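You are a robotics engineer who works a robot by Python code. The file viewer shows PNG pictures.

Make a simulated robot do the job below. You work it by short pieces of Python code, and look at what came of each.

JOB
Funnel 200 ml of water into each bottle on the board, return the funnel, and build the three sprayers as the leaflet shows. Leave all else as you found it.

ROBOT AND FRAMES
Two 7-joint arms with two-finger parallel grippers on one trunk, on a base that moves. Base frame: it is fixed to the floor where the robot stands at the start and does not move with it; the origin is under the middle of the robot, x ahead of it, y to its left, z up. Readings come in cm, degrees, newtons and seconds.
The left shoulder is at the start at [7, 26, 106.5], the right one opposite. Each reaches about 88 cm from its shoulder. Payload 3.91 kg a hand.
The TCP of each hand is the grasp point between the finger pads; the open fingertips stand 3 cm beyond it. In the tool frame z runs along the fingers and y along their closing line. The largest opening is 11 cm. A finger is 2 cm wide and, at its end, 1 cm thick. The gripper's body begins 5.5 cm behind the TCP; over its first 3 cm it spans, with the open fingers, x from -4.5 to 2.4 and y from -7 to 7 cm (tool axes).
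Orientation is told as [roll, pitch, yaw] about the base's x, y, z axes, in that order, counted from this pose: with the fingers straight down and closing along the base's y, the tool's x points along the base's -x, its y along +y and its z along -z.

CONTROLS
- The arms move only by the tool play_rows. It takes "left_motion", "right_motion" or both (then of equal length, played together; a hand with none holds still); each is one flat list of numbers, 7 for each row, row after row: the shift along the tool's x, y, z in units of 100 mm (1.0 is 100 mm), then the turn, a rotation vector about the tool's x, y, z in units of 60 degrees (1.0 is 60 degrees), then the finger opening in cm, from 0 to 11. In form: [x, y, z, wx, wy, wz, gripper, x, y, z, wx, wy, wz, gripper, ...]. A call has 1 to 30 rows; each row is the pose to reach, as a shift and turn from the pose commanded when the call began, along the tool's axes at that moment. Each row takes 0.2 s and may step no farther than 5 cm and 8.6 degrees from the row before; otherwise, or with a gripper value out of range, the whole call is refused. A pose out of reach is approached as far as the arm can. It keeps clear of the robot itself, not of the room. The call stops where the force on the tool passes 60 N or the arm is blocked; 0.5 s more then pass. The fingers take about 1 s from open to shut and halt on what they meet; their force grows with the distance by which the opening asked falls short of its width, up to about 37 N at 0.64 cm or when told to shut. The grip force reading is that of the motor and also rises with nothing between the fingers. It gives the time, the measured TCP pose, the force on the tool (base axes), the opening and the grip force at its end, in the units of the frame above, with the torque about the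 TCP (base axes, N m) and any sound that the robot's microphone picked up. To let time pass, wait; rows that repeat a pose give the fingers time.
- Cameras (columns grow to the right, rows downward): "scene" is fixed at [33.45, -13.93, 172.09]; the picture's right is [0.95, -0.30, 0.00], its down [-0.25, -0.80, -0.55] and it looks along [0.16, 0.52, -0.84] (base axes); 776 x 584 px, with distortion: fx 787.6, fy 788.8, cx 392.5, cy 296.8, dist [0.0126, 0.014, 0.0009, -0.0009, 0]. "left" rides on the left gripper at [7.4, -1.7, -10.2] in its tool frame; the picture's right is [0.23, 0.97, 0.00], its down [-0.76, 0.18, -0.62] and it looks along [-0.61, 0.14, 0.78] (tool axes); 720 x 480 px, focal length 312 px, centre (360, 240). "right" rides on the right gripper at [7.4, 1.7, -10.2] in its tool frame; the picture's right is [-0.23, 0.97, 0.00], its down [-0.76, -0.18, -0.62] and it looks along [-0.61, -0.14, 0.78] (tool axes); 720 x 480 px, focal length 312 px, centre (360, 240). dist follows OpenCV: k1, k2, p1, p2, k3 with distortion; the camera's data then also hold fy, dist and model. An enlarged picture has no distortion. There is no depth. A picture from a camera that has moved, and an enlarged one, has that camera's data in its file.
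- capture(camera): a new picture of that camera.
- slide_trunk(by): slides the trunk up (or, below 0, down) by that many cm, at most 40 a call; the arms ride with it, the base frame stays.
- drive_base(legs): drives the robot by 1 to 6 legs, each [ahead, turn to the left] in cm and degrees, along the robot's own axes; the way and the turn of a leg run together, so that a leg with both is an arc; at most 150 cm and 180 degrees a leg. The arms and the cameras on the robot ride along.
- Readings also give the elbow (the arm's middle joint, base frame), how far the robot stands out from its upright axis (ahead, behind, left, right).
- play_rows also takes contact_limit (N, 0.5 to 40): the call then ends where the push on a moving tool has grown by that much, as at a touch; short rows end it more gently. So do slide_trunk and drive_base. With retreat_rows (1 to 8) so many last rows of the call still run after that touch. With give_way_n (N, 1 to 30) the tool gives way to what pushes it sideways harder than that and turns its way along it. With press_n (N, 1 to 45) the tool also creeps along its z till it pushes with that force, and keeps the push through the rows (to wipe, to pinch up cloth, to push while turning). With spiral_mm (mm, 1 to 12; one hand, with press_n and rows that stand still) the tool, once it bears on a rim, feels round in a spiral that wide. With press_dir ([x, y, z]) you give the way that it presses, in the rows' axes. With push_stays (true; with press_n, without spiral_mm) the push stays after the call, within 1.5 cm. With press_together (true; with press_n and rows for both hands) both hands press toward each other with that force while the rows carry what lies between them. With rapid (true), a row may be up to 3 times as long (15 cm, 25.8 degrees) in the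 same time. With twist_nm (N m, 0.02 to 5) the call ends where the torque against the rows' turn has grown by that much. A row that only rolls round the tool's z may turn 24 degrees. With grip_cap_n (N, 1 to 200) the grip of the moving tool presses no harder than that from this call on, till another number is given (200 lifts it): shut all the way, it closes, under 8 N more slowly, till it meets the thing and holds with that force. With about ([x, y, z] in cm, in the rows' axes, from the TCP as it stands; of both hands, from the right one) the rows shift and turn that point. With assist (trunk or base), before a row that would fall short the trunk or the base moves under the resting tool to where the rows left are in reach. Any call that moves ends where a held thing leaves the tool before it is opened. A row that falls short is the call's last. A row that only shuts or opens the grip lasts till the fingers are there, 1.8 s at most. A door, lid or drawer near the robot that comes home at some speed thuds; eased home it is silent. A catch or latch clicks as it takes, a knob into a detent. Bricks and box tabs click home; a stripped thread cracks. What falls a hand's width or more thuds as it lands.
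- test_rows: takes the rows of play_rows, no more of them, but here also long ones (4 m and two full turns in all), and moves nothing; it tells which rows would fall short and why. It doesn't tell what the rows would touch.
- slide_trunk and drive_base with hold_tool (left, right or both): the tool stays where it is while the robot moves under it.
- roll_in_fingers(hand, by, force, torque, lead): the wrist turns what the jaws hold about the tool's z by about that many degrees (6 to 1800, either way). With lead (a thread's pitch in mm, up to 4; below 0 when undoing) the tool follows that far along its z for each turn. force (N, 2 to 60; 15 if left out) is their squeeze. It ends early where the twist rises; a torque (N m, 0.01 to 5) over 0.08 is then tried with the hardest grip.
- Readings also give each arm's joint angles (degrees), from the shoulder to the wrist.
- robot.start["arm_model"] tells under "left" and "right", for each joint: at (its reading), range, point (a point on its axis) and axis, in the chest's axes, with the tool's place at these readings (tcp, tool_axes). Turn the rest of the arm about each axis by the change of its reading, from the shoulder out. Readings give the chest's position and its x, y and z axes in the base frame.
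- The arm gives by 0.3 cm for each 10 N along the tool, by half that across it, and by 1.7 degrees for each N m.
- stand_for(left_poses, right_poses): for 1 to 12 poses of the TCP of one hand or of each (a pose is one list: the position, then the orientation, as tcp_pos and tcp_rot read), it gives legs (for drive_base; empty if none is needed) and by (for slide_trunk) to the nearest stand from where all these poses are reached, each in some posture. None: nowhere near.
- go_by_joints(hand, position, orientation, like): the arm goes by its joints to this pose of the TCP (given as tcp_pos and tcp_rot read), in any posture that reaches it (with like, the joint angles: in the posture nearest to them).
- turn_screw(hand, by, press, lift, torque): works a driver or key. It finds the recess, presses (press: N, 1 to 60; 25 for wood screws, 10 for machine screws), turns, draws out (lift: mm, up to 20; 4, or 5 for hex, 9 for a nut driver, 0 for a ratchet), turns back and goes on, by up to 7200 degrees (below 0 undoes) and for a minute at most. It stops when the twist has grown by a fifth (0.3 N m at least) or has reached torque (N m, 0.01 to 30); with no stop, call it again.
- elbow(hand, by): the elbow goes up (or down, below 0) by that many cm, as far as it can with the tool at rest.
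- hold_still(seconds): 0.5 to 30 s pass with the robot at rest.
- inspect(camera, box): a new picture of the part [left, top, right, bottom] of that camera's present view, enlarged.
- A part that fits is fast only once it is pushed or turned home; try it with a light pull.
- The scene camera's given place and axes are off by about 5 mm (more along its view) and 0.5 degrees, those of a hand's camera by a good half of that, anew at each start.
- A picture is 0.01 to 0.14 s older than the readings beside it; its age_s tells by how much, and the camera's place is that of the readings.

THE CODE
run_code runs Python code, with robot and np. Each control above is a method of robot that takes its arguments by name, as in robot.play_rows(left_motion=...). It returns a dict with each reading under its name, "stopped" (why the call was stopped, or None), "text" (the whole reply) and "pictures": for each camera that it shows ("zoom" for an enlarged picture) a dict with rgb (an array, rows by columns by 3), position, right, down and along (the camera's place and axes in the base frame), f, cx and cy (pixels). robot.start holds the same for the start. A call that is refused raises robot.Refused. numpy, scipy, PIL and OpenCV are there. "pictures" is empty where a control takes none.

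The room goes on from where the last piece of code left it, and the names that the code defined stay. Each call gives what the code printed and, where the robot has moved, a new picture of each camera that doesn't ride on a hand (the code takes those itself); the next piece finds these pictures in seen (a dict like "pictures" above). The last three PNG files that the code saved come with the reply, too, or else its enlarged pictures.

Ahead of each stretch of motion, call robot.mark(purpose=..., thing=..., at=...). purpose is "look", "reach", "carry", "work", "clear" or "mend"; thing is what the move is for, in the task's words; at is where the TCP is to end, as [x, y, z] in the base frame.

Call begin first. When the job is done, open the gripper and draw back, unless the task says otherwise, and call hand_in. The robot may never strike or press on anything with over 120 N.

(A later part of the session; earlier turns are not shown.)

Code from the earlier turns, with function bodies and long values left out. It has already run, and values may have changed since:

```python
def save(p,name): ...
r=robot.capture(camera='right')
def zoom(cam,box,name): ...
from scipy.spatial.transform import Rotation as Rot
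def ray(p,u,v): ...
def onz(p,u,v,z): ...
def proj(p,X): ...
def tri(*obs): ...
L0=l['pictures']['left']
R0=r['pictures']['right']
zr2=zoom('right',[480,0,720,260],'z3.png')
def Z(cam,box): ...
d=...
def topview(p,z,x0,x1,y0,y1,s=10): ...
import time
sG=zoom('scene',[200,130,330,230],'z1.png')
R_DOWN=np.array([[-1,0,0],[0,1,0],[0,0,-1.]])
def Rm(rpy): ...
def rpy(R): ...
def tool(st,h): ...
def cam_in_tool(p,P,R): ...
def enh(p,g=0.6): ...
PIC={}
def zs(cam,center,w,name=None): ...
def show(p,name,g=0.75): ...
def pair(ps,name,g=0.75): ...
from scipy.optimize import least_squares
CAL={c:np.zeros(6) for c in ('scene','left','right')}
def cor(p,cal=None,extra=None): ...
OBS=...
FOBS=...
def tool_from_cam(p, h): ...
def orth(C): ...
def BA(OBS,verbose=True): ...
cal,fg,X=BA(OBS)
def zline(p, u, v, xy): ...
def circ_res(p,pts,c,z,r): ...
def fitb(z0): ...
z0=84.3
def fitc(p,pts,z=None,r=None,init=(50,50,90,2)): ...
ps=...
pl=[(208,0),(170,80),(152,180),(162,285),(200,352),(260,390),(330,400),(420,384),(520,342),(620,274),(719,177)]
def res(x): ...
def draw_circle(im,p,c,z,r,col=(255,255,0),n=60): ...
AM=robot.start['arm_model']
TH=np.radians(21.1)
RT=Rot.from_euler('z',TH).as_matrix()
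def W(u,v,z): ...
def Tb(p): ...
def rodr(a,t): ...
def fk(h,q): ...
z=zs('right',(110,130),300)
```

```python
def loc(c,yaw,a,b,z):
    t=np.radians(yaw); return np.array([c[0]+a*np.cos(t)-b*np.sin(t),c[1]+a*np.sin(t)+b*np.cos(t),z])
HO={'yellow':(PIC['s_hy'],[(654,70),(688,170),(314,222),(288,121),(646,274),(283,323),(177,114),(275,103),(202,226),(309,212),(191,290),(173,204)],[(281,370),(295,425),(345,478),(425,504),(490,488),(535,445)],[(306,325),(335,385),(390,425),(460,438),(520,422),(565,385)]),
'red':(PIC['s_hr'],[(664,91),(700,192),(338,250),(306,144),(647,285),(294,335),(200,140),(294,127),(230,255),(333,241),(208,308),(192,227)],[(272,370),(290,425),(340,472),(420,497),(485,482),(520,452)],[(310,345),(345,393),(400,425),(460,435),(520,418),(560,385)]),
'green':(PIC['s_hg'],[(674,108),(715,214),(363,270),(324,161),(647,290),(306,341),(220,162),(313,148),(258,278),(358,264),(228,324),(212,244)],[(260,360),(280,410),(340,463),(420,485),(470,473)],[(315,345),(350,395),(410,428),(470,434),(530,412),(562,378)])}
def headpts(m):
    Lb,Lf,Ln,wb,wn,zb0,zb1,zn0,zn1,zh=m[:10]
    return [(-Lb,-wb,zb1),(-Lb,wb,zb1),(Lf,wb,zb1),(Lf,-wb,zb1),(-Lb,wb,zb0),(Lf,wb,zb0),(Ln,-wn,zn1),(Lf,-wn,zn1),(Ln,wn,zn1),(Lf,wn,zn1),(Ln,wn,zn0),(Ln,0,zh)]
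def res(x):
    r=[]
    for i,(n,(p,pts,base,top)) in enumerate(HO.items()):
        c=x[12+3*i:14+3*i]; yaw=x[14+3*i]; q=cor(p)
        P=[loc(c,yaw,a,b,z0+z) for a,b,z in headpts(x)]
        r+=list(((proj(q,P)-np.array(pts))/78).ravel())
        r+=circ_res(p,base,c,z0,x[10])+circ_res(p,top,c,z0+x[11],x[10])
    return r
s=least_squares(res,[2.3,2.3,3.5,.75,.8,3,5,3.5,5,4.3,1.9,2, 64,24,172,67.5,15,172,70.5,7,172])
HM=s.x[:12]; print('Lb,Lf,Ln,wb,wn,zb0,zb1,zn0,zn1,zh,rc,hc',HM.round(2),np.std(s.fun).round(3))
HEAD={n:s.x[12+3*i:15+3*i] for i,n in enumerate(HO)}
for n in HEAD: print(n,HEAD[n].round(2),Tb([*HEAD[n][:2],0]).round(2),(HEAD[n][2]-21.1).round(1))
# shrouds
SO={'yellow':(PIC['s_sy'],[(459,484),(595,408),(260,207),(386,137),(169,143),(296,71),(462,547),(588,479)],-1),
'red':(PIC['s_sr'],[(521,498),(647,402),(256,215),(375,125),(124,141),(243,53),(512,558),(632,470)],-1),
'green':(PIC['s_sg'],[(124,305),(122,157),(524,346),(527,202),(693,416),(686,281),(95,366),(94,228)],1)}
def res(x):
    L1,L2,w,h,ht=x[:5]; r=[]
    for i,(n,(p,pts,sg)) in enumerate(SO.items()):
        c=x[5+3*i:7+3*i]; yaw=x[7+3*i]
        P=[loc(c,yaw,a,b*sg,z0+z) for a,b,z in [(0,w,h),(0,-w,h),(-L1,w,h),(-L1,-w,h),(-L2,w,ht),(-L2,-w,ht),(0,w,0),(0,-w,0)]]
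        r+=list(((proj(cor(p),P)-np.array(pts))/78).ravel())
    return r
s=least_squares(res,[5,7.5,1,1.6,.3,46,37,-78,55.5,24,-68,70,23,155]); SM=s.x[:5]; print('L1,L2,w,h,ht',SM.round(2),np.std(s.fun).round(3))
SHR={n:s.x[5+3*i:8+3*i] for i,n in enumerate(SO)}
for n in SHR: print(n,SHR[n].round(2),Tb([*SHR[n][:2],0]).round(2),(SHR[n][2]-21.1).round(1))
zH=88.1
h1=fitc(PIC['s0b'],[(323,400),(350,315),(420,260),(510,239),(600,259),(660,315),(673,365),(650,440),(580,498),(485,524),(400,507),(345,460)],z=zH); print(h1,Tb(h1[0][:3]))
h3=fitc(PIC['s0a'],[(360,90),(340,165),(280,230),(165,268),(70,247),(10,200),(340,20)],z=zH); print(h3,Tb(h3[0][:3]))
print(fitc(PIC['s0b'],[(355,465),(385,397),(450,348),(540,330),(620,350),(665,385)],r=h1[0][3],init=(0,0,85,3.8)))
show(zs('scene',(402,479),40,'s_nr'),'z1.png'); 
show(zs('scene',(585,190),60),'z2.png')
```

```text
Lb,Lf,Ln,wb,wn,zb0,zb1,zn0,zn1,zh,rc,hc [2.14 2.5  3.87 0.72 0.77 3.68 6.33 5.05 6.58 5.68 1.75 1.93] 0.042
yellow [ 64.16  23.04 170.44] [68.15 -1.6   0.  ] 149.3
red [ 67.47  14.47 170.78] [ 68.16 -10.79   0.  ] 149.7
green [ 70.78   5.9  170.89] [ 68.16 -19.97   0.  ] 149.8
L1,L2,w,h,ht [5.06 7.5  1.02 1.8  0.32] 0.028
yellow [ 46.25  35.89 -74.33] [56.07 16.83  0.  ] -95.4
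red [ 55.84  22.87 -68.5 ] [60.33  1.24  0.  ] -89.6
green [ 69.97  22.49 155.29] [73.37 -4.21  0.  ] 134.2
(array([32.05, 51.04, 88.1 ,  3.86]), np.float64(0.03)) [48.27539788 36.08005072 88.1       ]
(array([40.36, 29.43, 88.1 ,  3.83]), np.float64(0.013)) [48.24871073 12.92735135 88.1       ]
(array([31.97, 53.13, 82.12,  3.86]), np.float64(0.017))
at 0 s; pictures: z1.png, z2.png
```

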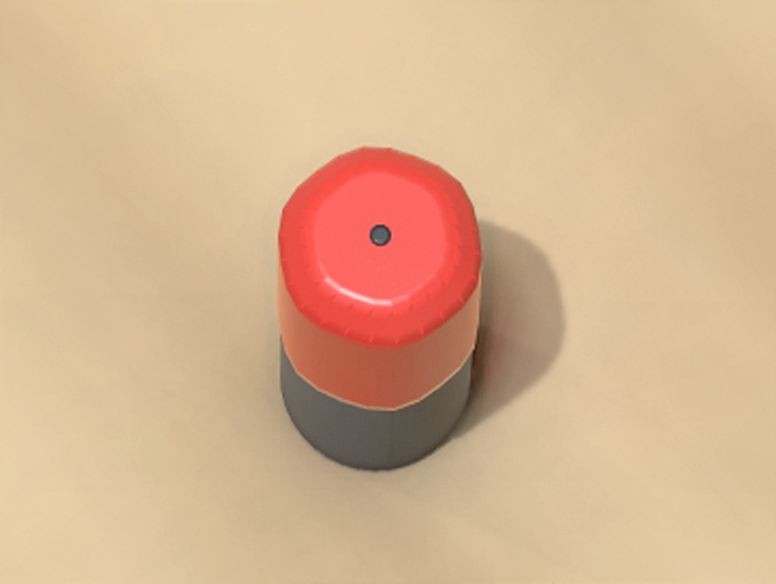

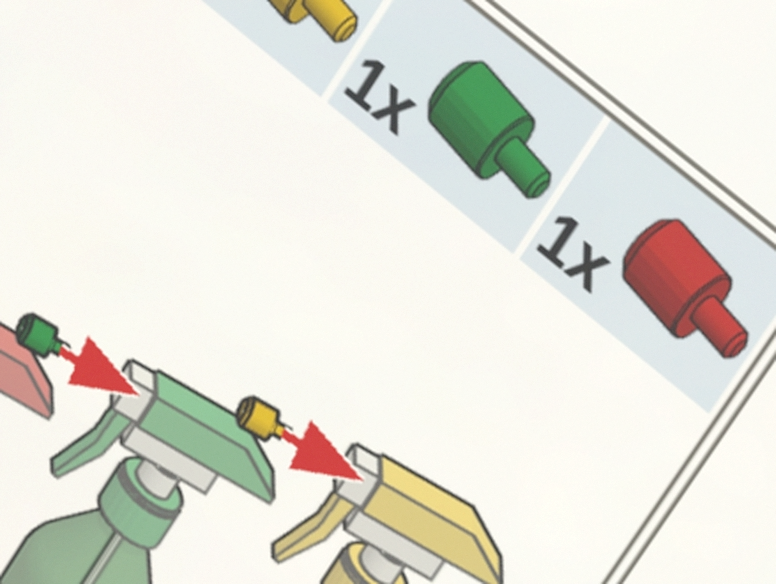

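```python
print('hole floor',zline(PIC['s0b'],540,330,np.array([32.05,51.04])+3.86*np.array([0.28,0.96])))
def Rt(az,pitch,roll=0):
    """table frame: fingers point to azimuth az (deg from +u), pitched down by pitch; roll 0 = camera below/behind"""
    R=Rot.from_euler('z',az+21.1,degrees=True).as_matrix()@Rot.from_euler('y',-(90-pitch),degrees=True).as_matrix()@R_DOWN@Rot.from_euler('z',roll,degrees=True).as_matrix()
    return R
def chest_of(u,v,hd,zc):
    p=W(u,v,zc); return p,Rot.from_euler('z',hd+21.1,degrees=True).as_matrix()
def ik(h,P,R,chest,q0,iters=60,wmid=0.02):
    cp,cR=chest; Pl=cR.T@(P-cp); Rl=cR.T@R
    rg=np.array(AM[h]['range']); mid=rg.mean(1); half=(rg[:,1]-rg[:,0])/2
    q=np.array(q0,float)
    for it in range(iters):
        p,Rr,pts,axs=fk(h,q)
        e=np.concatenate([(Pl-p),20*Rot.from_matrix(Rl@Rr.T).as_rotvec()])
        J=np.concatenate([np.cross(axs,p-pts).T,20*axs.T])
        Jp=J.T@np.linalg.inv(J@J.T+0.5*np.eye(6))
        n=(q-mid)/half
        g=-wmid*n**5*6 if it<iters-8 else np.zeros(7)
        dq=Jp@e+(np.eye(7)-Jp@J)@g
        dq=np.clip(dq,-.3,.3)
        q=np.clip(q+np.degrees(dq),rg[:,0],rg[:,1])
    p,Rr,pts,axs=fk(h,q)
    err=np.linalg.norm(Pl-p)+20*np.linalg.norm(Rot.from_matrix(Rl@Rr.T).as_rotvec())
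    return q,err,np.minimum(q-rg[:,0],rg[:,1]-q)
SEEDS=[[40,40,0,80,0,0,0],[90,60,40,90,-40,40,90],[90,60,-40,90,40,40,-90],[20,100,0,100,-60,40,100],[130,10,-80,100,-70,50,-150],[130,10,80,100,70,50,150],[60,30,-40,80,0,-40,0]]
def best_ik(h,P,R,chest):
    b=None
    for s_ in SEEDS:
        q,e,m=ik(h,P,R,chest,s_,iters=40,wmid=0.05)
        sc=m.min() if e<0.1 else -e
        if b is None or sc>b[0]: b=(sc,q)
    return b
KEY=[('fun stand','right',W(48.1,49.8,93),Rt(55,55)),('fun red','right',W(65.5,35,106),Rt(60,55)),('fun green','right',W(66,16.5,108),Rt(60,55)),('fun yel','right',W(53.5,-9,110),Rt(55,55)),
('water','left',W(82,51.2,96),Rt(0,0)),('pour red','left',W(66,53,108),Rt(0,0,90)),('pour green','left',W(66.7,35,110),Rt(0,0,90)),('pour yel','left',W(54,10,112),Rt(-10,0,92)),
('bot red','left',W(66.3,35.8,97),Rt(0,90)),('bot green','right',W(66.7,17.3,99),Rt(0,90)),('bot yel','right',W(54,-8.3,101),Rt(0,90)),
('tubeY L','left',W(75.2,38.4,103.6),Rt(0,90)),('tubeY up','left',W(75.2,38.4,121),Rt(0,90)),('tubeG R','right',W(75.2,23.4,101.6),Rt(0,90)),('tubeG L','left',W(75.2,23.4,101.6),Rt(0,90)),
('head g','right',W(68.2,-20,91),Rt(-30,90)),('shr g','right',W(75,-6,87.5),Rt(-46,90)),('head on red','right',W(48.3,36,103),Rt(90,90)),('noz g','right',W(46.2,-17.6,88),Rt(0,90)),('noz g L','left',W(46.2,-17.6,88),Rt(-90,60)),
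('hold red','left',W(47,36,92),Rt(-10,15)),('hold yel','left',W(47,13,93),Rt(-10,15))]
t=time.time()
for stand in [(9,20,0,106.5),(9,20,0,118),(9,12,15,112),(9,5,25,112)]:
    ch=chest_of(*stand); print(stand,' | '.join('%s %.0f'%(n,best_ik(h,P,R,ch)[0]) for n,h,P,R in KEY))
print(time.time()-t)
```

```text
hole floor (np.float64(84.70074069466065), np.float64(0.06699708595606156))
(9, 20, 0, 106.5) fun stand -8 | fun red 19 | fun green 23 | fun yel 21 | water 42 | pour red 7 | pour green 11 | pour yel -4 | bot red -8 | bot green 6 | bot yel 2 | tubeY L -4 | tubeY up -5 | tubeG R -2 | tubeG L -6 | head g 1 | shr g 8 | head on red 0 | noz g 8 | noz g L -20 | hold red -23 | hold yel -13
(9, 20, 0, 118) fun stand -8 | fun red 20 | fun green 25 | fun yel 12 | water 52 | pour red 10 | pour green 13 | pour yel -4 | bot red 10 | bot green -0 | bot yel 2 | tubeY L 6 | tubeY up -5 | tubeG R -3 | tubeG L -6 | head g -3 | shr g 7 | head on red -1 | noz g 9 | noz g L -22 | hold red -5 | hold yel 2
(9, 12, 15, 112) fun stand -4 | fun red 20 | fun green 21 | fun yel 1 | water 39 | pour red 26 | pour green 22 | pour yel 7 | bot red 9 | bot green 1 | bot yel 0 | tubeY L 6 | tubeY up -7 | tubeG R -8 | tubeG L -4 | head g -2 | shr g 12 | head on red 3 | noz g -7 | noz g L -23 | hold red -7 | hold yel 0
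(9, 5, 25, 112) fun stand -4 | fun red 18 | fun green 19 | fun yel -7 | water 31 | pour red 42 | pour green 31 | pour yel 15 | bot red 9 | bot green 5 | bot yel 2 | tubeY L -16 | tubeY up -21 | tubeG R -6 | tubeG L -14 | head g 6 | shr g 14 | head on red -16 | noz g -17 | noz g L -21 | hold red 3 | hold yel 1
21.853368520736694
at 0 s; pictures: none, as the robot has not moved
```

```python
ZERO={}
for h in ('left','right'):
    p,R,pts,axs=fk(h,[0]*7); ZERO[h]=(p,R,pts,axs/np.linalg.norm(axs,axis=1,keepdims=True))
def fkb(h,Q):
    p0,R0_,pts0,axs0=ZERO[h]; N=len(Q)
    R=np.tile(np.eye(3),(N,1,1)); t=np.zeros((N,3)); pts=np.zeros((N,7,3)); axs=np.zeros((N,7,3))
    th=np.radians(Q)
    for i in range(7):
        a=axs0[i]; p=pts0[i]; K=np.array([[0,-a[2],a[1]],[a[2],0,-a[0]],[-a[1],a[0],0]])
        pts[:,i]=R@p+t; axs[:,i]=R@a
        Ri=np.eye(3)+np.sin(th[:,i])[:,None,None]*K+(1-np.cos(th[:,i]))[:,None,None]*(K@K)
        t=np.einsum('nij,nj->ni',R,p-Ri@p)+t; R=R@Ri
    return R@p0+t,R@R0_,pts,axs
RG=np.array(AM['left']['range'],float)
def ikb(h,Pl,Rl,Q,iters=30,lam=1.0,clip=True):
    Q=Q.copy()
    for it in range(iters):
        p,Rr,pts,axs=fkb(h,Q)
        e=np.concatenate([Pl-p,20*Rot.from_matrix(Rl@Rr.transpose(0,2,1)).as_rotvec()],1)
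        J=np.concatenate([np.cross(axs,p[:,None]-pts),20*axs],2).transpose(0,2,1)
        dq=np.einsum('nji,nj->ni',J,np.linalg.solve(J@J.transpose(0,2,1)+lam*np.eye(6),e[...,None])[...,0])
        m=np.abs(dq).max(1,keepdims=True); dq*=np.minimum(1,0.5/np.maximum(m,1e-9))
        Q=Q+np.degrees(dq)
        Q[:,6]=(Q[:,6]+180)%360-180
        if clip: Q[:,:6]=np.clip(Q[:,:6],RG[:6,0]-3,RG[:6,1]+3)
    p,Rr,pts,axs=fkb(h,Q)
    err=np.linalg.norm(Pl-p,axis=1)+20*np.linalg.norm(Rot.from_matrix(Rl@Rr.transpose(0,2,1)).as_rotvec(),axis=1)
    return Q,err,pts
rng=np.random.default_rng(0)
QS=RG[:,0]+(RG[:,1]-RG[:,0])*rng.random((150,7))
def all_ik(h,P,R,chest):
    cp,cR=chest; Q,err,pts=ikb(h,cR.T@(P-cp),cR.T@R,QS)
    ok=err<0.1
    if not ok.any(): return None,-err.min(),None
    Q=Q[ok]; m=np.minimum(Q-RG[:,0],RG[:,1]-Q).min(1)
    o=np.argsort(-m)
    return Q[o],m[o],(pts[ok][o]@cR.T+cp)
def marg(h,P,R,ch):
    Q,m,_=all_ik(h,P,R,ch); return m if Q is None else m[0]
t=time.time()
for stand in [(9,20,0,106.5),(9,20,0,118),(9,20,0,128),(9,12,15,118),(9,5,25,118)]:
    ch=chest_of(*stand); print(stand,' | '.join('%s %.0f'%(n,marg(h,P,R,ch)) for n,h,P,R in KEY))
print(time.time()-t)
```

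```text
(9, 20, 0, 106.5) fun stand -4 | fun red 19 | fun green 37 | fun yel 22 | water 43 | pour red 7 | pour green 11 | pour yel -2 | bot red 13 | bot green 8 | bot yel 7 | tubeY L -1 | tubeY up -1 | tubeG R -1 | tubeG L -3 | head g 17 | shr g 5 | head on red -0 | noz g 8 | noz g L -17 | hold red -12 | hold yel -6
(9, 20, 0, 118) fun stand -4 | fun red 20 | fun green 39 | fun yel 12 | water 53 | pour red 10 | pour green 13 | pour yel -2 | bot red 10 | bot green 8 | bot yel 4 | tubeY L 10 | tubeY up -1 | tubeG R -1 | tubeG L 4 | head g 17 | shr g 9 | head on red -1 | noz g 12 | noz g L -19 | hold red -1 | hold yel 5
(9, 20, 0, 128) fun stand -2 | fun red 20 | fun green 39 | fun yel 11 | water 54 | pour red 20 | pour green 21 | pour yel 3 | bot red 11 | bot green 10 | bot yel 5 | tubeY L 18 | tubeY up 3 | tubeG R 2 | tubeG L 7 | head g 17 | shr g 17 | head on red -2 | noz g 19 | noz g L -19 | hold red 12 | hold yel 14
(9, 12, 15, 118) fun stand -3 | fun red 26 | fun green 31 | fun yel -2 | water 52 | pour red 28 | pour green 24 | pour yel 7 | bot red 19 | bot green 6 | bot yel 3 | tubeY L 4 | tubeY up -1 | tubeG R 6 | tubeG L -2 | head g 19 | shr g 11 | head on red 4 | noz g -2 | noz g L -21 | hold red 2 | hold yel 6
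(9, 5, 25, 118) fun stand -2 | fun red 28 | fun green 28 | fun yel -8 | water 37 | pour red 44 | pour green 33 | pour yel 17 | bot red 11 | bot green 9 | bot yel 1 | tubeY L -2 | tubeY up -6 | tubeG R 8 | tubeG L -8 | head g 21 | shr g 20 | head on red 4 | noz g -8 | noz g L -18 | hold red 10 | hold yel 14
7.8097920417785645
at 0 s; pictures: none, as the robot has not moved
```

```python
QS=QS[:80]
def funpose(c,zrim,az,pitch,back=1.5,roll=0):
    R=Rt(az,pitch,roll); return W(c[0],c[1],zrim-0.5)-back*R[:,2],R
for stand in [(9,20,0,128),(9,20,15,128),(9,20,15,118),(9,15,25,125),(9,25,10,125),(9,10,30,125),(9,15,15,135)]:
    ch=chest_of(*stand); print(stand)
    for n,c,zr in (('stand',(49.1,51.2),91.3),('red',(66.3,35.8),102.6),('green',(66.7,17.3),104.6),('yel',(53.9,-8.3),106.6)):
        print('   ',n,[(az,int(marg('right',*funpose(c,zr,az,55),ch))) for az in (20,40,60,80)], '' if n=='stand' else [(az,int(marg('left',W(c[0]-18*np.sin(np.radians(az)),c[1]+18*np.cos(np.radians(az)),zr+4),Rt(az,0,90),ch))) for az in (-20,0)])
```

```text
(9, 20, 0, 128)
    stand [(20, -8), (40, -1), (60, -1), (80, 0)] 
    red [(20, 7), (40, 15), (60, 20), (80, 20)] [(-20, 38), (0, 22)]
    green [(20, 10), (40, 33), (60, 40), (80, 40)] [(-20, 33), (0, 22)]
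    yel [(20, 0), (40, 5), (60, 13), (80, 22)] [(-20, 14), (0, -1)]
(9, 20, 15, 128)
    stand [(20, 4), (40, 8), (60, 12), (80, 16)] 
    red [(20, 9), (40, 21), (60, 31), (80, 38)] [(-20, 51), (0, 34)]
    green [(20, -1), (40, 20), (60, 25), (80, 33)] [(-20, 43), (0, 28)]
    yel [(20, -7), (40, 0), (60, 4), (80, 11)] [(-20, 7), (0, -1)]
(9, 20, 15, 118)
    stand [(20, 1), (40, 4), (60, 9), (80, 15)] 
    red [(20, 6), (40, 16), (60, 31), (80, 37)] [(-20, 43), (0, 25)]
    green [(20, -3), (40, 15), (60, 24), (80, 31)] [(-20, 40), (0, 26)]
    yel [(20, -6), (40, 0), (60, 4), (80, 11)] [(-20, 7), (0, -2)]
(9, 15, 25, 125)
    stand [(20, 5), (40, 9), (60, 14), (80, 20)] 
    red [(20, 10), (40, 12), (60, 27), (80, 36)] [(-20, 53), (0, 42)]
    green [(20, 6), (40, 12), (60, 18), (80, 25)] [(-20, 37), (0, 32)]
    yel [(20, -18), (40, -11), (60, -2), (80, 2)] [(-20, 8), (0, -1)]
(9, 25, 10, 125)
    stand [(20, 6), (40, 8), (60, 12), (80, 18)] 
    red [(20, 5), (40, 21), (60, 35), (80, 37)] [(-20, 41), (0, 25)]
    green [(20, 2), (40, 21), (60, 27), (80, 31)] [(-20, 42), (0, 21)]
    yel [(20, 0), (40, 3), (60, 10), (80, 19)] [(-20, 2), (0, 0)]
(9, 10, 30, 125)
    stand [(20, 3), (40, 7), (60, 13), (80, 19)] 
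    red [(20, 11), (40, 10), (60, 26), (80, 37)] [(-20, 47), (0, 51)]
    green [(20, 13), (40, 5), (60, 17), (80, 24)] [(-20, 35), (0, 36)]
    yel [(20, -19), (40, -18), (60, -9), (80, 0)] [(-20, 12), (0, 1)]
(9, 15, 15, 135)
    stand [(20, -1), (40, 2), (60, 6), (80, 8)] 
    red [(20, 15), (40, 25), (60, 32), (80, 34)] [(-20, 62), (0, 45)]
    green [(20, 12), (40, 29), (60, 32), (80, 39)] [(-20, 47), (0, 38)]
    yel [(20, -3), (40, -2), (60, 3), (80, 11)] [(-20, 17), (0, 4)]
at 0 s; pictures: none, as the robot has not moved
```

```python
Ng=onz(cor(zr),204,331,87.25); print('green nozzle',Ng.round(2),Tb(Ng).round(2),Tb(X['Nr']).round(2),Tb(X['Ny']).round(2))
ST=dict(robot.start)
def upd(r,verbose=True):
    global ST
    ST={**ST,**{k:v for k,v in r.items() if k not in ('pictures',)}}
    if verbose: brief(r)
    return r
def pose(h): return np.array(ST[h+'_tcp_pos'],float),Rm(ST[h+'_tcp_rot'])
def chest():
    return np.array(ST['chest position'],float),orth(np.array(ST['chest axes'],float).T)
def brief(r):
    print('t',r.get('clock'),'stopped:',r.get('stopped'))
    for h in ('left','right'):
        if h+'_tcp_pos' in r:
            P,R=np.array(r[h+'_tcp_pos']),Rm(r[h+'_tcp_rot']); Rr=RT.T@R
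            print(' ',h,'uvz',Tb(P).round(2),'z',Rr[:,2].round(3),'x',Rr[:,0].round(3),'w',r.get(h+'_width'),'gf',r.get(h+'_gripper_force'),'F',r.get(h+'_contact_force'),'T',r.get(h+'_ft_torque'),'q',r.get(h+'_joint angles'))
    extra=[l for l in r['text'].split('\n') if not any(l.startswith(k) for k in ('clock','left_','right_','trunk travel','robot x','stands out','chest'))]
    if extra: print('  ',' / '.join(extra))
tgt=W(9,20,0); d=tgt[:2]-np.array([0.19,0.07]); hd=np.degrees(np.arctan2(d[1],d[0])); print(tgt,hd,np.linalg.norm(d))
robot.mark(purpose='reach',thing='funnel',at=list(W(48.5,50.5,92).round(1)))
r=upd(robot.drive_base(legs=[[0,float(hd)],[float(np.linalg.norm(d)),0],[0,float(33.1-hd)]]))
print(r['robot x, y, heading'])
if not r['stopped']:
    r=upd(robot.slide_trunk(by=16))
print(r['text'])
```

```text
Traceback (most recent call last):
  File "code25", line 2, in <module>
    Ng=onz(cor(zr),204,331,87.25); print('green nozzle',Ng.round(2),Tb(Ng).round(2),Tb(X['Nr']).round(2),Tb(X['Ny']).round(2))
           ~~~^^^^
  File "code13", line 5, in cor
    c=(cal or CAL)[p['cam']]
                   ~^^^^^^^
TypeError: 'float' object is not subscriptable
at 0 s; pictures: none, as the robot has not moved
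```

```python
Ng=onz(cor(zr2),77,416,87.25); print('green nozzle',Ng.round(2),Tb(Ng).round(2),Tb(X['Nr']).round(2),Tb(X['Ny']).round(2))
ST=dict(robot.start)
def upd(r,verbose=True):
    global ST
    ST={**ST,**{k:v for k,v in r.items() if k not in ('pictures',)}}
    if verbose: brief(r)
    return r
def pose(h): return np.array(ST[h+'_tcp_pos'],float),Rm(ST[h+'_tcp_rot'])
def chest():
    return np.array(ST['chest position'],float),orth(np.array(ST['chest axes'],float).T)
def brief(r):
    print('t',r.get('clock'),'stopped:',r.get('stopped'))
    for h in ('left','right'):
        if h+'_tcp_pos' in r:
            P,R=np.array(r[h+'_tcp_pos']),Rm(r[h+'_tcp_rot']); Rr=RT.T@R
            print(' ',h,'uvz',Tb(P).round(2),'z',Rr[:,2].round(3),'x',Rr[:,0].round(3),'w',r.get(h+'_width'),'gf',r.get(h+'_gripper_force'),'F',r.get(h+'_contact_force'),'T',r.get(h+'_ft_torque'),'q',r.get(h+'_joint angles'))
    extra=[l for l in r['text'].split('\n') if not any(l.startswith(k) for k in ('clock','left_','right_','trunk travel','robot x','stands out','chest'))]
    if extra: print('  ',' / '.join(extra))
tgt=W(9,20,0); d=tgt[:2]-np.array([0.19,0.07]); hd=np.degrees(np.arctan2(d[1],d[0])); print(tgt,hd,np.linalg.norm(d))
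robot.mark(purpose='reach',thing='funnel',at=[float(v) for v in W(48.5,50.5,92).round(1)])
r=upd(robot.drive_base(legs=[[0,float(hd)],[float(np.linalg.norm(d)),0],[0,float(33.1-hd)]]))
print(r['robot x, y, heading'])
if not r['stopped']:
    r=upd(robot.slide_trunk(by=16))
print(r['text'])
```

```text
green nozzle [49.33  0.26 87.25] [ 46.12 -17.51  87.25] [46.23 -1.59 87.25] [46.22 -9.62 87.25]
[ 1.19664565 21.89904197  0.        ] 87.35967732178968 21.852240360586983
t 8.2 stopped: None
  left uvz [ 34.28  76.96 103.49] z [-0.001 -0.002 -1.   ] x [-0.976 -0.218  0.002] w 11.01 gf 0.1 F [-0.2, -1.2, -0.1] T [-0.01, -0.02, 0.01] q [-5.1, 135.0, 6.9, 113.8, -68.0, 40.0, 126.8]
  right uvz [ 38.82  29.73 112.24] z [-0.     0.002 -1.   ] x [-0.976 -0.218 -0.   ] w 10.99 gf 0.0 F [-0.3, -0.4, 0.5] T [0.01, -0.05, 0.0] q [140.2, -1.2, -80.6, 103.4, -81.8, 50.2, -157.2]
[0.82, 21.97, 33.6]
t 10.8 stopped: None
  left uvz [ 34.27  77.05 119.46] z [-0.001 -0.002 -1.   ] x [-0.976 -0.218  0.002] w 11.01 gf 0.0 F [0.6, -0.1, 0.5] T [-0.02, 0.03, 0.01] q [-5.1, 135.0, 6.7, 113.7, -67.8, 40.0, 126.8]
  right uvz [ 38.78  29.92 128.04] z [-0.     0.002 -1.   ] x [-0.976 -0.218 -0.   ] w 10.99 gf 0.2 F [0.2, 1.0, -0.2] T [0.01, -0.03, -0.01] q [140.2, -1.2, -80.6, 103.4, -81.8, 50.1, -157.1]
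clock: 10.8
left_tcp_pos: [4.24, 84.22, 119.46]
left_tcp_rot: [-0.1, 0.1, 33.7]
left_contact_force: [0.6, -0.1, 0.5]
left_ft_torque: [-0.02, 0.03, 0.01]
left_width: 11.01
left_gripper_force: 0.0
left_joint angles: [-5.1, 135.0, 6.7, 113.7, -67.8, 40.0, 126.8]
left_elbow: [-18.05, 72.24, 149.13]
right_tcp_pos: [25.41, 41.88, 128.04]
right_tcp_rot: [0.1, 0.0, 33.7]
right_contact_force: [0.2, 1.0, -0.2]
right_ft_torque: [0.01, -0.03, -0.01]
right_width: 10.99
right_gripper_force: 0.2
right_joint angles: [140.2, -1.2, -80.6, 103.4, -81.8, 50.1, -157.1]
right_elbow: [38.63, 20.43, 151.72]
trunk travel left (down, up): [-73.5, 20.5]
robot x, y, heading: [0.82, 21.97, 33.6]
stands out: [42.9, 28.4, 60.6, 32.3]
chest position: [0.73, 21.74, 122.54]
chest axes: [[0.8317, 0.5552, -0.0003], [-0.5552, 0.8317, -0.0003], [0.0, 0.0004, 1.0]]
at 11 s; pictures: scene
```

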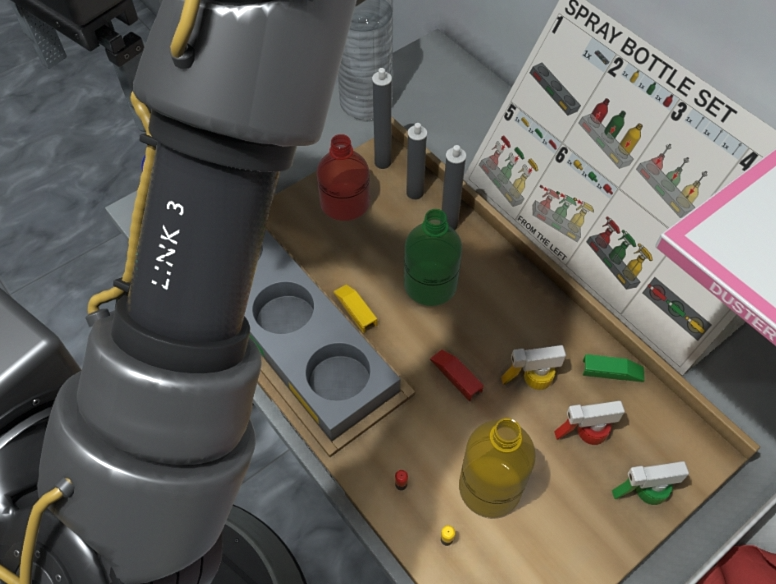

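```python
def cap(cam,name=None):
    p=robot.capture(camera=cam)['pictures'][cam]; p['cam']=cam
    if name: PIC[name]=p
    return p
show(cap('left','L1'),'z1.png'); show(cap('right','R1'),'z2.png')
for h in ('left','right'):
    P,R=tool_from_cam(PIC[h[0].upper()+'1'],h); cp,cR=chest(); f=fk(h,ST[h+'_joint angles'])
    print(h,P.round(2),rpy(R).round(2),ST[h+'_tcp_pos'],(cp+cR@f[0]).round(2),rpy(cR@f[1]).round(2))
```

```text
left [  4.29  84.21 119.41] [ 0.04  0.07 33.79] [4.24, 84.22, 119.46] [  4.12  84.14 119.52] [-6.000e-02 -3.000e-02  3.377e+01]
right [ 25.34  41.8  128.12] [-0.08  0.06 33.64] [25.41, 41.88, 128.04] [ 25.26  41.78 128.17] [-0.   -0.05 33.67]
at 11 s; pictures: z1.png, z2.png
```

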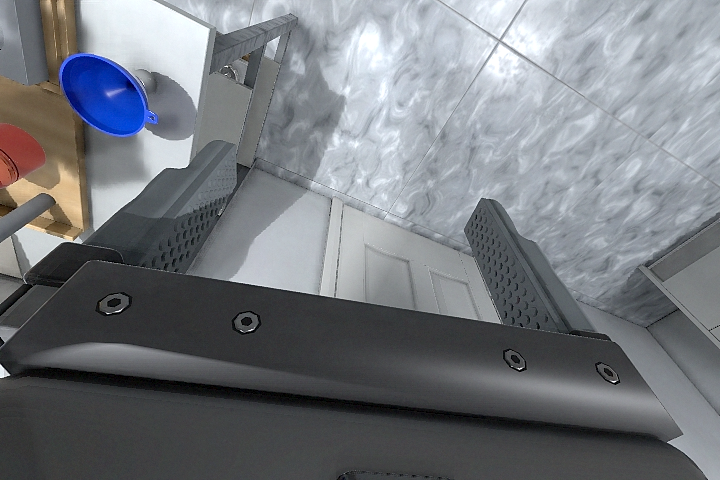

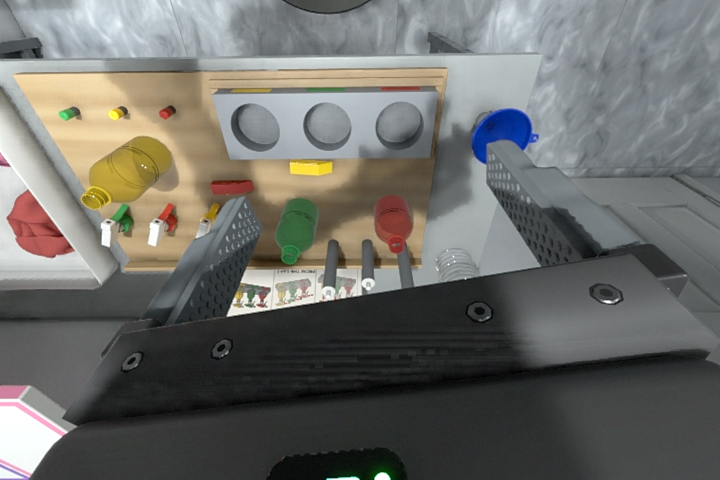

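```python
show(zs('right',(90,400),240,'r1d'),'z1.png'); show(zs('right',(325,125),260,'r1h'),'z2.png'); show(zs('right',(135,165),200,'r1n'),'z3.png')
```

```text
at 11 s; pictures: z1.png, z2.png, z3.png
```

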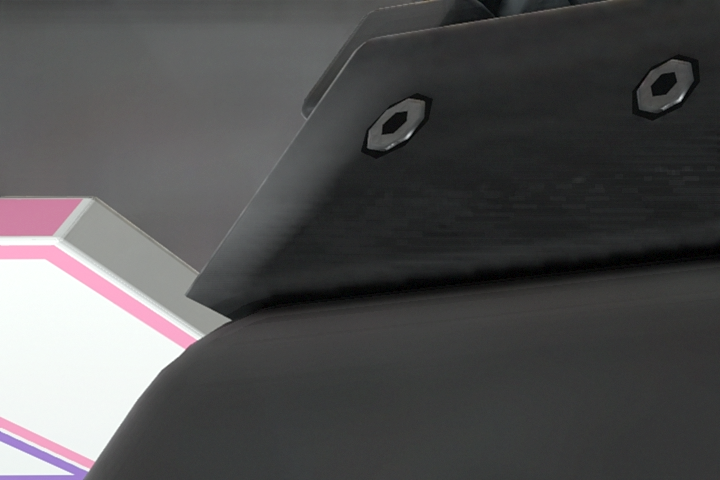

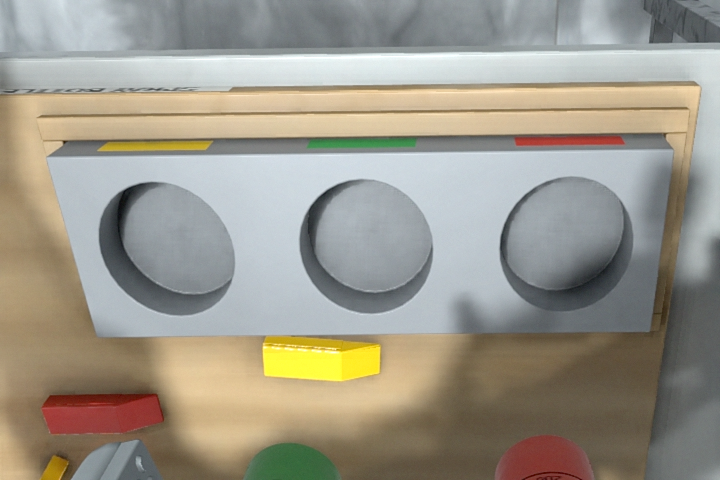

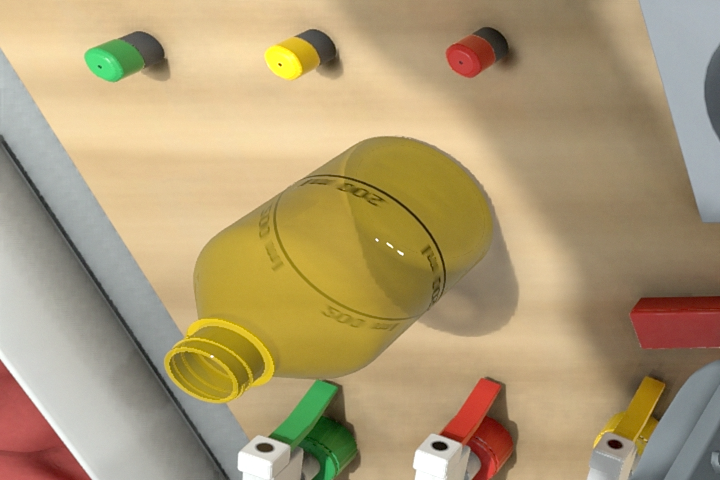

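```python
show(zs('right',(370,255),200,'r1t'),'z1.png'); pair([zs('right',(505,140),120,'r1f'),zs('left',(110,95),150,'l1f')],'z2.png'); show(zs('scene',(711,255),130,'s_d'),'z3.png')
```

```text
at 11 s; pictures: z1.png, z2.png, z3.png
```

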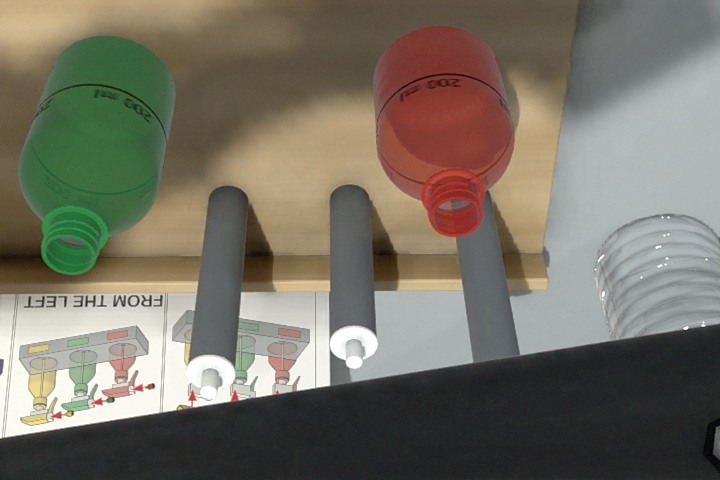

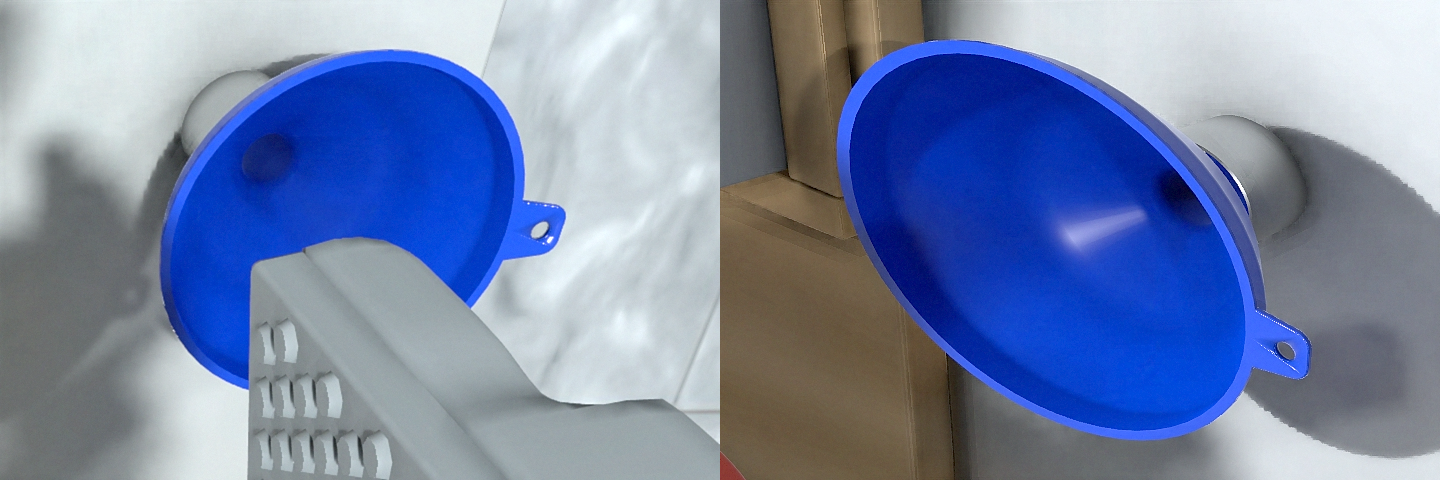

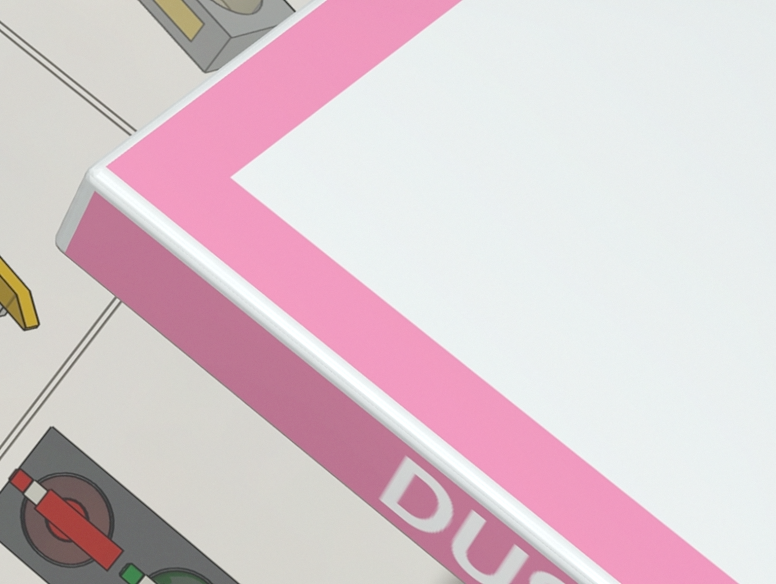

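```python
OBS+=[(PIC['r1h'],48,156,'Hrf'),(PIC['r1h'],673,149,'Hlf'),(PIC['r1h'],651,332,'Hlb'),(PIC['r1h'],97,337,'Hrb'),
(PIC['r1n'],461,61,'Nr'),(PIC['r1n'],281,64,'Ny'),(PIC['r1n'],101,65,'Ng'),(zr2,77,416,'Ng'),(zr,204,331,'Ng'),
(PIC['r1n'],264,447,'HoleG'),(PIC['s_hg'],212,244,'HoleG'),(PIC['r1n'],440,446,'HoleR'),(PIC['s_hr'],192,227,'HoleR'),(PIC['r1n'],615,444,'HoleY'),(PIC['s_hy'],173,204,'HoleY'),
(PIC['r1f'],541,230,'Tab'),(PIC['l1f'],566,350,'Tab'),(PIC['s_fun'],258,106,'Tab'),
(PIC['r1t'],354,362,'StubR'),(PIC['s_tubes'],469,293,'StubR'),(PIC['r1t'],209,393,'StubG'),(PIC['s_tubes'],647,396,'StubG'),
(PIC['r1t'],455,217,'TopR'),(PIC['s_red'],374,76,'TopR'),(PIC['r1t'],70,254,'TopG'),(PIC['s_green'],403,74,'TopG'),(PIC['r1n'],203,373,'TopY'),(PIC['s_yel'],448,99,'TopY'),
(PIC['r1d'],47,259,'Shelf'),(PIC['s_d'],231,177,'Shelf'),
(PIC['r1h'],701,85,'Blf'),(PIC['s0b'],77,443,'Blf')]
def gkey(p): return (p['cam'],)+tuple(np.round(p['position'],2))
def BA(OBS,verbose=True,sig=0.04):
    names=sorted({o[3] for o in OBS}); groups=sorted({gkey(o[0]) for o in OBS if o[0]['cam']!='scene'})
    X0={}
    for n in names:
        ob=[(cor(p),u,v) for p,u,v,m in OBS if m==n]
        X0[n]=tri(*ob)[0] if len(ob)>1 else onz(*ob[0],88.5)
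    ng=len(groups); gi={g:i for i,g in enumerate(groups)}
    x0=np.concatenate([CAL['scene'],CAL['left'],CAL['right'],[1,5.7,3]]+[X0[n] for n in names]+[np.zeros(6*ng)])
    ob=[]
    for p,u,v,n in OBS:
        o,d=ray(p,u,v); C=orth(np.stack([p['right'],p['down'],p['along']],1)); ob.append((o,C,C.T@d,p['cam'],gi.get(gkey(p),-1),names.index(n)))
    O=np.array([o[0] for o in ob]); Cs=np.array([o[1] for o in ob]); Dc=np.array([o[2] for o in ob]); ci=np.array([['scene','left','right'].index(o[3]) for o in ob]); gI=np.array([o[4] for o in ob]); nI=np.array([o[5] for o in ob])
    def unpack(x):
        cal={'scene':x[:6],'left':x[6:12],'right':x[12:18]}
        return cal,x[18:21],{n:x[21+3*i:24+3*i] for i,n in enumerate(names)}
    fo=[(tool_from_cam(p,h),p,u,v,sx,sy) for p,u,v,sx,sy,h in FOBS]
    def res(x):
        cal,fg,X=unpack(x); G=np.vstack([x[21+3*len(names):].reshape(-1,6),np.zeros(6)]); r=[]
        c=x[:18].reshape(3,6)[ci]+G[gI]
        o=O+np.einsum('nij,nj->ni',Cs,c[:,:3]); C2=Cs@Rot.from_rotvec(np.radians(c[:,3:])).as_matrix()
        e=np.einsum('nji,nj->ni',C2,x[21:21+3*len(names)].reshape(-1,3)[nI]-o); e=e-Dc*(e*Dc).sum(1,keepdims=True)
        r+=list((e[:,:2]/sig).ravel())
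        r+=list(cal['scene']/[.3,.3,.6,.3,.3,.3]); r+=list(cal['left']/[.17,.17,.3,.17,.17,.17]); r+=list(cal['right']/[.17,.17,.3,.17,.17,.17])
        r+=list((fg-[1,5.6,3])/[.1,.15,.1]); r+=list((G[:-1]/[.06,.06,.06,.06,.06,.06]).ravel())
        for (P,R),p,u,v,sx,sy in fo:
            q=cor(p,cal); o,d=ray(q,u,v); e=P+R@(fg*[sx,sy,1])-o; e=e-d*(e@d)
            r+=[e@q['right']/.03,e@q['down']/.03]
        P,R=tool_from_cam(L0,'left'); q=cor(sG,cal); o,d=ray(q,436,542); e=P+R@[0,-fg[1]-0.8,fg[2]-0.2]-o; e=e-d*(e@d)
        r+=[e@q['right']/.1,e@q['down']/.2]
        H=[X[n] for n in ('Hlf','Hlb','Hrb','Hrf')]
        r+=[(H[i][2]-H[0][2])/.02 for i in (1,2,3)]+list((H[0]+H[2]-H[1]-H[3])[:2]/.03)+[(H[1]-H[0])@(H[3]-H[0])/34/.03]
        r+=[(X['Nr'][2]-X['Ny'][2])/.02,(X['Nr'][2]-X['Ng'][2])/.02,(X['HoleR'][2]-X['HoleY'][2])/.02,(X['HoleR'][2]-X['HoleG'][2])/.02]
        return np.array(r)
    s=least_squares(res,x0,loss='soft_l1',f_scale=2)
    cal,fg,X=unpack(s.x)
    cov=np.linalg.pinv(s.jac.T@s.jac); sd=np.sqrt(np.diag(cov))
    if verbose:
        print('cost',round(2*s.cost,1),len(s.fun)-len(s.x))
        for i,c in enumerate(cal): print(c,cal[c].round(2),sd[6*i:6*i+6].round(2))
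        print('fg',fg.round(2))
        for i,n in enumerate(names): print(n,Tb(X[n]).round(2),sd[21+3*i:24+3*i].round(2))
        e=np.linalg.norm(s.fun[:2*len(OBS)].reshape(-1,2),axis=1)
        print('bad',[(OBS[i][3],OBS[i][0]['cam'],round(e[i],1)) for i in np.where(e>2)[0]])
    return cal,fg,X
cal,fg,X=BA(OBS); CAL.update(cal)
print('shelf bottom corner',Tb(tri((cor(PIC['r1d']),93,197),(cor(PIC['s_d']),57,243))[0]))
```

```text
Traceback (most recent call last):
  File "code30", line 55, in <module>
    cal,fg,X=BA(OBS); CAL.update(cal)
             ~~^^^^^
  File "code30", line 12, in BA
    names=sorted({o[3] for o in OBS}); groups=sorted({gkey(o[0]) for o in OBS if o[0]['cam']!='scene'})
                                                                                 ~~~~^^^^^^^
TypeError: 'float' object is not subscriptable
at 11 s; pictures: none, as the robot has not moved
```

```python
PIC['r0n']=OBS[11][0]
OBS=[(o if isinstance(o[0],dict) else (PIC['r0n'],)+o[1:]) for o in OBS]
cal,fg,X=BA(OBS); CAL.update(cal)
print('shelf bottom corner',Tb(tri((cor(PIC['r1d']),93,197),(cor(PIC['s_d']),57,243))[0]))
```

```text
cost 35.4 64
scene [-0.14  0.02 -0.11 -0.51  0.18  0.14] [0.2  0.17 0.19 0.1  0.12 0.09]
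left [-0.03  0.01  0.37 -0.04 -0.03 -0.19] [0.05 0.06 0.13 0.15 0.15 0.09]
right [-0.21  0.11  0.1   0.02  0.02  0.08] [0.03 0.06 0.13 0.11 0.1  0.07]
fg [0.99 5.68 2.99]
Blf [40.76 43.3  84.21] [0.08 0.11 0.23]
Frb [54.7   6.16 85.03] [0.1  0.08 0.18]
Frb_in [53.53  7.4  85.  ] [0.11 0.11 0.23]
Hlb [53.44 41.44 88.1 ] [0.08 0.09 0.16]
Hlf [43.08 41.43 88.09] [0.08 0.08 0.16]
HoleG [ 64.76 -17.96  90.11] [0.14 0.1  0.18]
HoleR [64.78 -8.76 90.1 ] [0.13 0.09 0.18]
HoleY [64.77  0.44 90.1 ] [0.12 0.08 0.18]
Hrb [53.44  7.47 88.1 ] [0.09 0.07 0.16]
Hrf [43.09  7.47 88.09] [0.08 0.07 0.16]
Ng [ 46.21 -17.51  87.17] [0.12 0.09 0.17]
Nr [46.26 -1.57 87.17] [0.1  0.07 0.17]
Ny [46.26 -9.6  87.17] [0.1  0.08 0.17]
Shelf [ 67.93  -9.95 122.19] [0.14 0.09 0.16]
StubG [75.27 23.44 99.8 ] [0.12 0.09 0.17]
StubR [75.24 30.92 97.82] [0.12 0.11 0.18]
Tab [49.24 56.58 91.01] [0.08 0.11 0.18]
TopG [66.75 17.39 98.59] [0.11 0.08 0.17]
TopR [66.25 35.76 96.73] [0.1  0.1  0.18]
TopY [ 54.    -8.22 100.54] [0.11 0.09 0.17]
bad [('Hrf', 'right', np.float64(2.1)), ('Hlf', 'right', np.float64(2.2))]
shelf bottom corner [ 66.57396762  -8.72113727 120.51      ]
at 11 s; pictures: none, as the robot has not moved
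```

```python
from scipy.ndimage import uniform_filter1d
from scipy.spatial.transform import Slerp
def res(x): return circ_res(PIC['s_fun'],ps,x[:2],x[2],x[3])+circ_res(PIC['l0c'],pl,x[:2],x[2],x[3])+circ_res(PIC['l1f'],[(117,160),(140,82),(230,40),(350,72),(470,175),(535,300),(520,390),(430,440),(300,400),(180,300)],x[:2],x[2],x[3])+circ_res(PIC['r1f'],[(170,270),(200,165),(290,75),(390,50),(480,80),(523,170),(500,265),(190,350)],x[:2],x[2],x[3])
s=least_squares(res,[27,64,95,4.5]); FUN=s.x; print(Tb(FUN[:3]).round(2),FUN[3].round(2),np.std(s.fun).round(3))
def best_pose(h):
    """mean of TCP reading and forward kinematics"""
    P,R=pose(h); cp,cR=chest(); f=fk(h,ST[h+'_joint angles'])
    return P,R
def build(start,wps,v=3.5,w=6.5,smooth=2.5,hold=0):
    """start=(P,R,g); wps list of dict(P,R,g,v,w,n). Returns sampled P,R,g per row"""
    Ps=[start[0]];Rs=[start[1]];gs=[start[2]];ts=[0.]
    for wp in wps:
        P=np.array(wp.get('P',Ps[-1]),float);R=wp.get('R',Rs[-1]);g=wp.get('g',gs[-1])
        n=max(np.linalg.norm(P-Ps[-1])/wp.get('v',v),np.degrees(Rot.from_matrix(R@Rs[-1].T).magnitude())/wp.get('w',w),wp.get('n',0),1e-3)
        Ps.append(P);Rs.append(R);gs.append(g);ts.append(ts[-1]+n)
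    return np.array(ts),np.array(Ps),Rot.from_matrix(np.array(Rs)),np.array(gs)
def sample(b,N,smooth):
    ts,Ps,Rs,gs=b; K=20
    T=N-smooth; tt=(np.arange(-2*K*4,(N+8)*K+1))/K
    s_=np.clip((tt-smooth/2)/T,0,1)*ts[-1]
    P=np.stack([np.interp(s_,ts,Ps[:,i]) for i in range(3)],1); g=np.interp(s_,ts,gs)
    q=Slerp(ts,Rs)(s_).as_quat()
    for i in range(1,len(q)):
        if q[i]@q[i-1]<0: q[i]=-q[i]
    k=max(1,int(smooth*K))|1
    P=uniform_filter1d(P,k,axis=0,mode='nearest'); q=uniform_filter1d(q,k,axis=0,mode='nearest')
    idx=[2*K*4+K*i for i in range(1,N+1)]
    P=P[idx]; R=Rot.from_quat(q[idx]).as_matrix(); g=g[idx]; P[-1]=Ps[-1]; R[-1]=Rs[-1].as_matrix(); g[-1]=gs[-1]
    return P,R,g
def to_rows(P0,R0,P,R,g):
    rows=[]
    for p,r_,gg in zip(P,R,g):
        rows+=list(R0.T@(p-P0)/10)+list(np.degrees(Rot.from_matrix(R0.T@r_).as_rotvec())/60)+[float(np.clip(gg,0,11))]
    return [float(round(x,5)) for x in rows]
GRIP={'left':11.,'right':11.}
def plan(left=None,right=None,v=3.5,w=6.5,smooth=2.5,starts=None):
    bs={}
    for h,wps in (('left',left),('right',right)):
        if wps:
            P0,R0_=(starts or {}).get(h,None) or pose(h)
            bs[h]=(P0,R0_,build((P0,R0_,GRIP[h]),wps,v,w))
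    T=max(b[2][0][-1] for b in bs.values()); sm=min(smooth,max(T,0.01)); N=int(np.ceil(T+sm-1e-6))
    return {h:(b[0],b[1])+sample(b[2],N,sm) for h,b in bs.items()}
def test(pl_):
    N=len(next(iter(pl_.values()))[2]); idx=np.arange(N) if N<=30 else np.round(np.linspace(0,N-1,30)).astype(int)
    r=robot.test_rows(**{h+'_motion':to_rows(P0,R0_,P[idx],R[idx],g[idx]) for h,(P0,R0_,P,R,g) in pl_.items()})
    print(N,'rows:',r['text']); return r
def play(pl_,verbose=True,**kw):
    N=len(next(iter(pl_.values()))[2]); nch=int(np.ceil(N/30)); cuts=np.round(np.linspace(0,N,nch+1)).astype(int)
    for a_,b_ in zip(cuts[:-1],cuts[1:]):
        args={}
        for h,(P0,R0_,P,R,g) in pl_.items():
            p0,r0=(P0,R0_) if a_==0 else (P[a_-1],R[a_-1])
            args[h+'_motion']=to_rows(p0,r0,P[a_:b_],R[a_:b_],g[a_:b_]); GRIP[h]=float(g[b_-1])
        r=upd(robot.play_rows(**args,**kw),verbose and (b_==N))
        if r['stopped']:
            if verbose and b_!=N: brief(r)
            break
    if verbose:
        for h,(P0,R0_,P,R,g) in pl_.items():
            p,rr=pose(h); print('  err',h,Tb(p-P[-1]).round(2),Tb(np.degrees(Rot.from_matrix(rr@R[-1].T).as_rotvec())).round(2))
    return r
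def mark(purpose,thing,P): robot.mark(purpose=purpose,thing=thing,at=[float(round(x,1)) for x in P])
fc=Tb(FUN[:3])
for n,c,zr_,az in (('stand',fc,91.3,70),('red',(66.25,35.76),102.6,70),('green',(66.75,17.4),104.6,70),('yel',(54,-8.2),106.6,75)):
    P,R=funpose(c,zr_,az,55,1.2); Q,m,pts=all_ik('right',P,R,chest())
    print(n)
    k=np.where(m>0)[0]; k=k[np.argsort(pts[k,3,2])]
    for i in k[::max(1,len(k)//6)]: print('   ',Q[i].round(0),m[i].round(0),Tb(pts[i,3]).round(0))
Pf,Rf=funpose(fc,fc[2]+0.1,70,55,1.2)
pl_=plan(right=[dict(P=Pf-7*Rf[:,2],R=Rf)],left=[dict(P=W(52,67,110),R=Rt(-18,8))])
test(pl_);
```

```text
[49.23 51.44 91.02] 4.47 0.054
stand
    [ 50. -17. -53.  80. -81. -61.  91.] 3.0 [ 46.  16. 101.]
    [ 59. -14. -67.  82. -74. -50. 101.] 9.0 [ 49.  14. 105.]
    [ 64. -13. -73.  83. -71. -45. 105.] 10.0 [ 51.  14. 107.]
    [ 77. -12. -92.  86. -59. -33. 118.] 11.0 [ 53.  14. 115.]
    [ 83. -13. -99.  87. -54. -29. 123.] 10.0 [ 54.  15. 117.]
    [  86.  -13. -103.   87.  -50.  -26.  126.] 10.0 [ 54.  15. 119.]
    [  93.  -16. -113.   88.  -42.  -21.  134.] 7.0 [ 53.  17. 123.]
red
    [ 76.  11. -58.  88. -83. -24.  97.] 1.0 [ 58.  -0. 115.]
    [ 88.  15. -80.  92. -66. -13. 105.] 18.0 [ 59.  -2. 121.]
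    [ 93.  15. -89.  93. -58.  -9. 108.] 26.0 [ 59.  -3. 124.]
    [ 96.  15. -95.  93. -54.  -7. 110.] 30.0 [ 59.  -3. 126.]
    [ 97.  15. -96.  94. -53.  -7. 111.] 31.0 [ 59.  -3. 127.]
    [ 98.  15. -98.  94. -51.  -6. 112.] 33.0 [ 59.  -2. 127.]
    [ 117.    6. -133.   97.  -19.    2.  128.] 14.0 [ 55.   2. 138.]
    [ 121.    2. -142.   97.   -9.    3.  133.] 5.0 [ 54.   4. 140.]
    [ 123.   -0. -145.   97.   -6.    3.  135.] 2.0 [ 53.   5. 141.]
green
    [ 86.  42. -73. 111. -70.  -5. 100.] 14.0 [ 56. -20. 121.]
    [ 87.  42. -76. 111. -68.  -4. 101.] 16.0 [ 56. -20. 122.]
    [ 95.  43. -87. 112. -60.  -2. 102.] 24.0 [ 55. -20. 125.]
    [100.  43. -96. 112. -54.  -1. 104.] 30.0 [ 55. -20. 127.]
    [102.  42. -99. 112. -52.  -0. 104.] 32.0 [ 55. -20. 128.]
    [ 126.   32. -141.  114.  -18.    4.  113.] 6.0 [ 53. -15. 140.]
    [ 126.   31. -142.  114.  -16.    4.  113.] 5.0 [ 53. -15. 140.]
yel
    [ 28.  82.  -3. 133. -78.  20.  81.] 6.0 [ 34. -39. 119.]
    [ 71.  89. -54. 133. -68.  20.  80.] 11.0 [ 33. -40. 123.]
    [102.  89. -85. 133. -67.  20.  80.] 11.0 [ 33. -40. 124.]
    [ 133.   89. -118.  133.  -66.   20.   80.] 11.0 [ 33. -40. 124.]
    [-14.  92.  28. 133. -64.  20.  80.] 11.0 [ 33. -40. 125.]
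    [  4.  97.   5. 133. -56.  20.  80.] 11.0 [ 32. -40. 128.]
    [-11. 134. -24. 133.  -0.  20.  80.] 11.0 [ 34. -30. 147.]
16 rows: right hand would fall short: row 10, 11, 12, 13, 14, 15, 16 (row 10: the arm would meet the robot's body; short by 1.0 cm and 2.0 degrees; another posture of the arm reaches the last pose; with assist the robot looks for a place from which the rows are in reach)
at 11 s; pictures: scene
```

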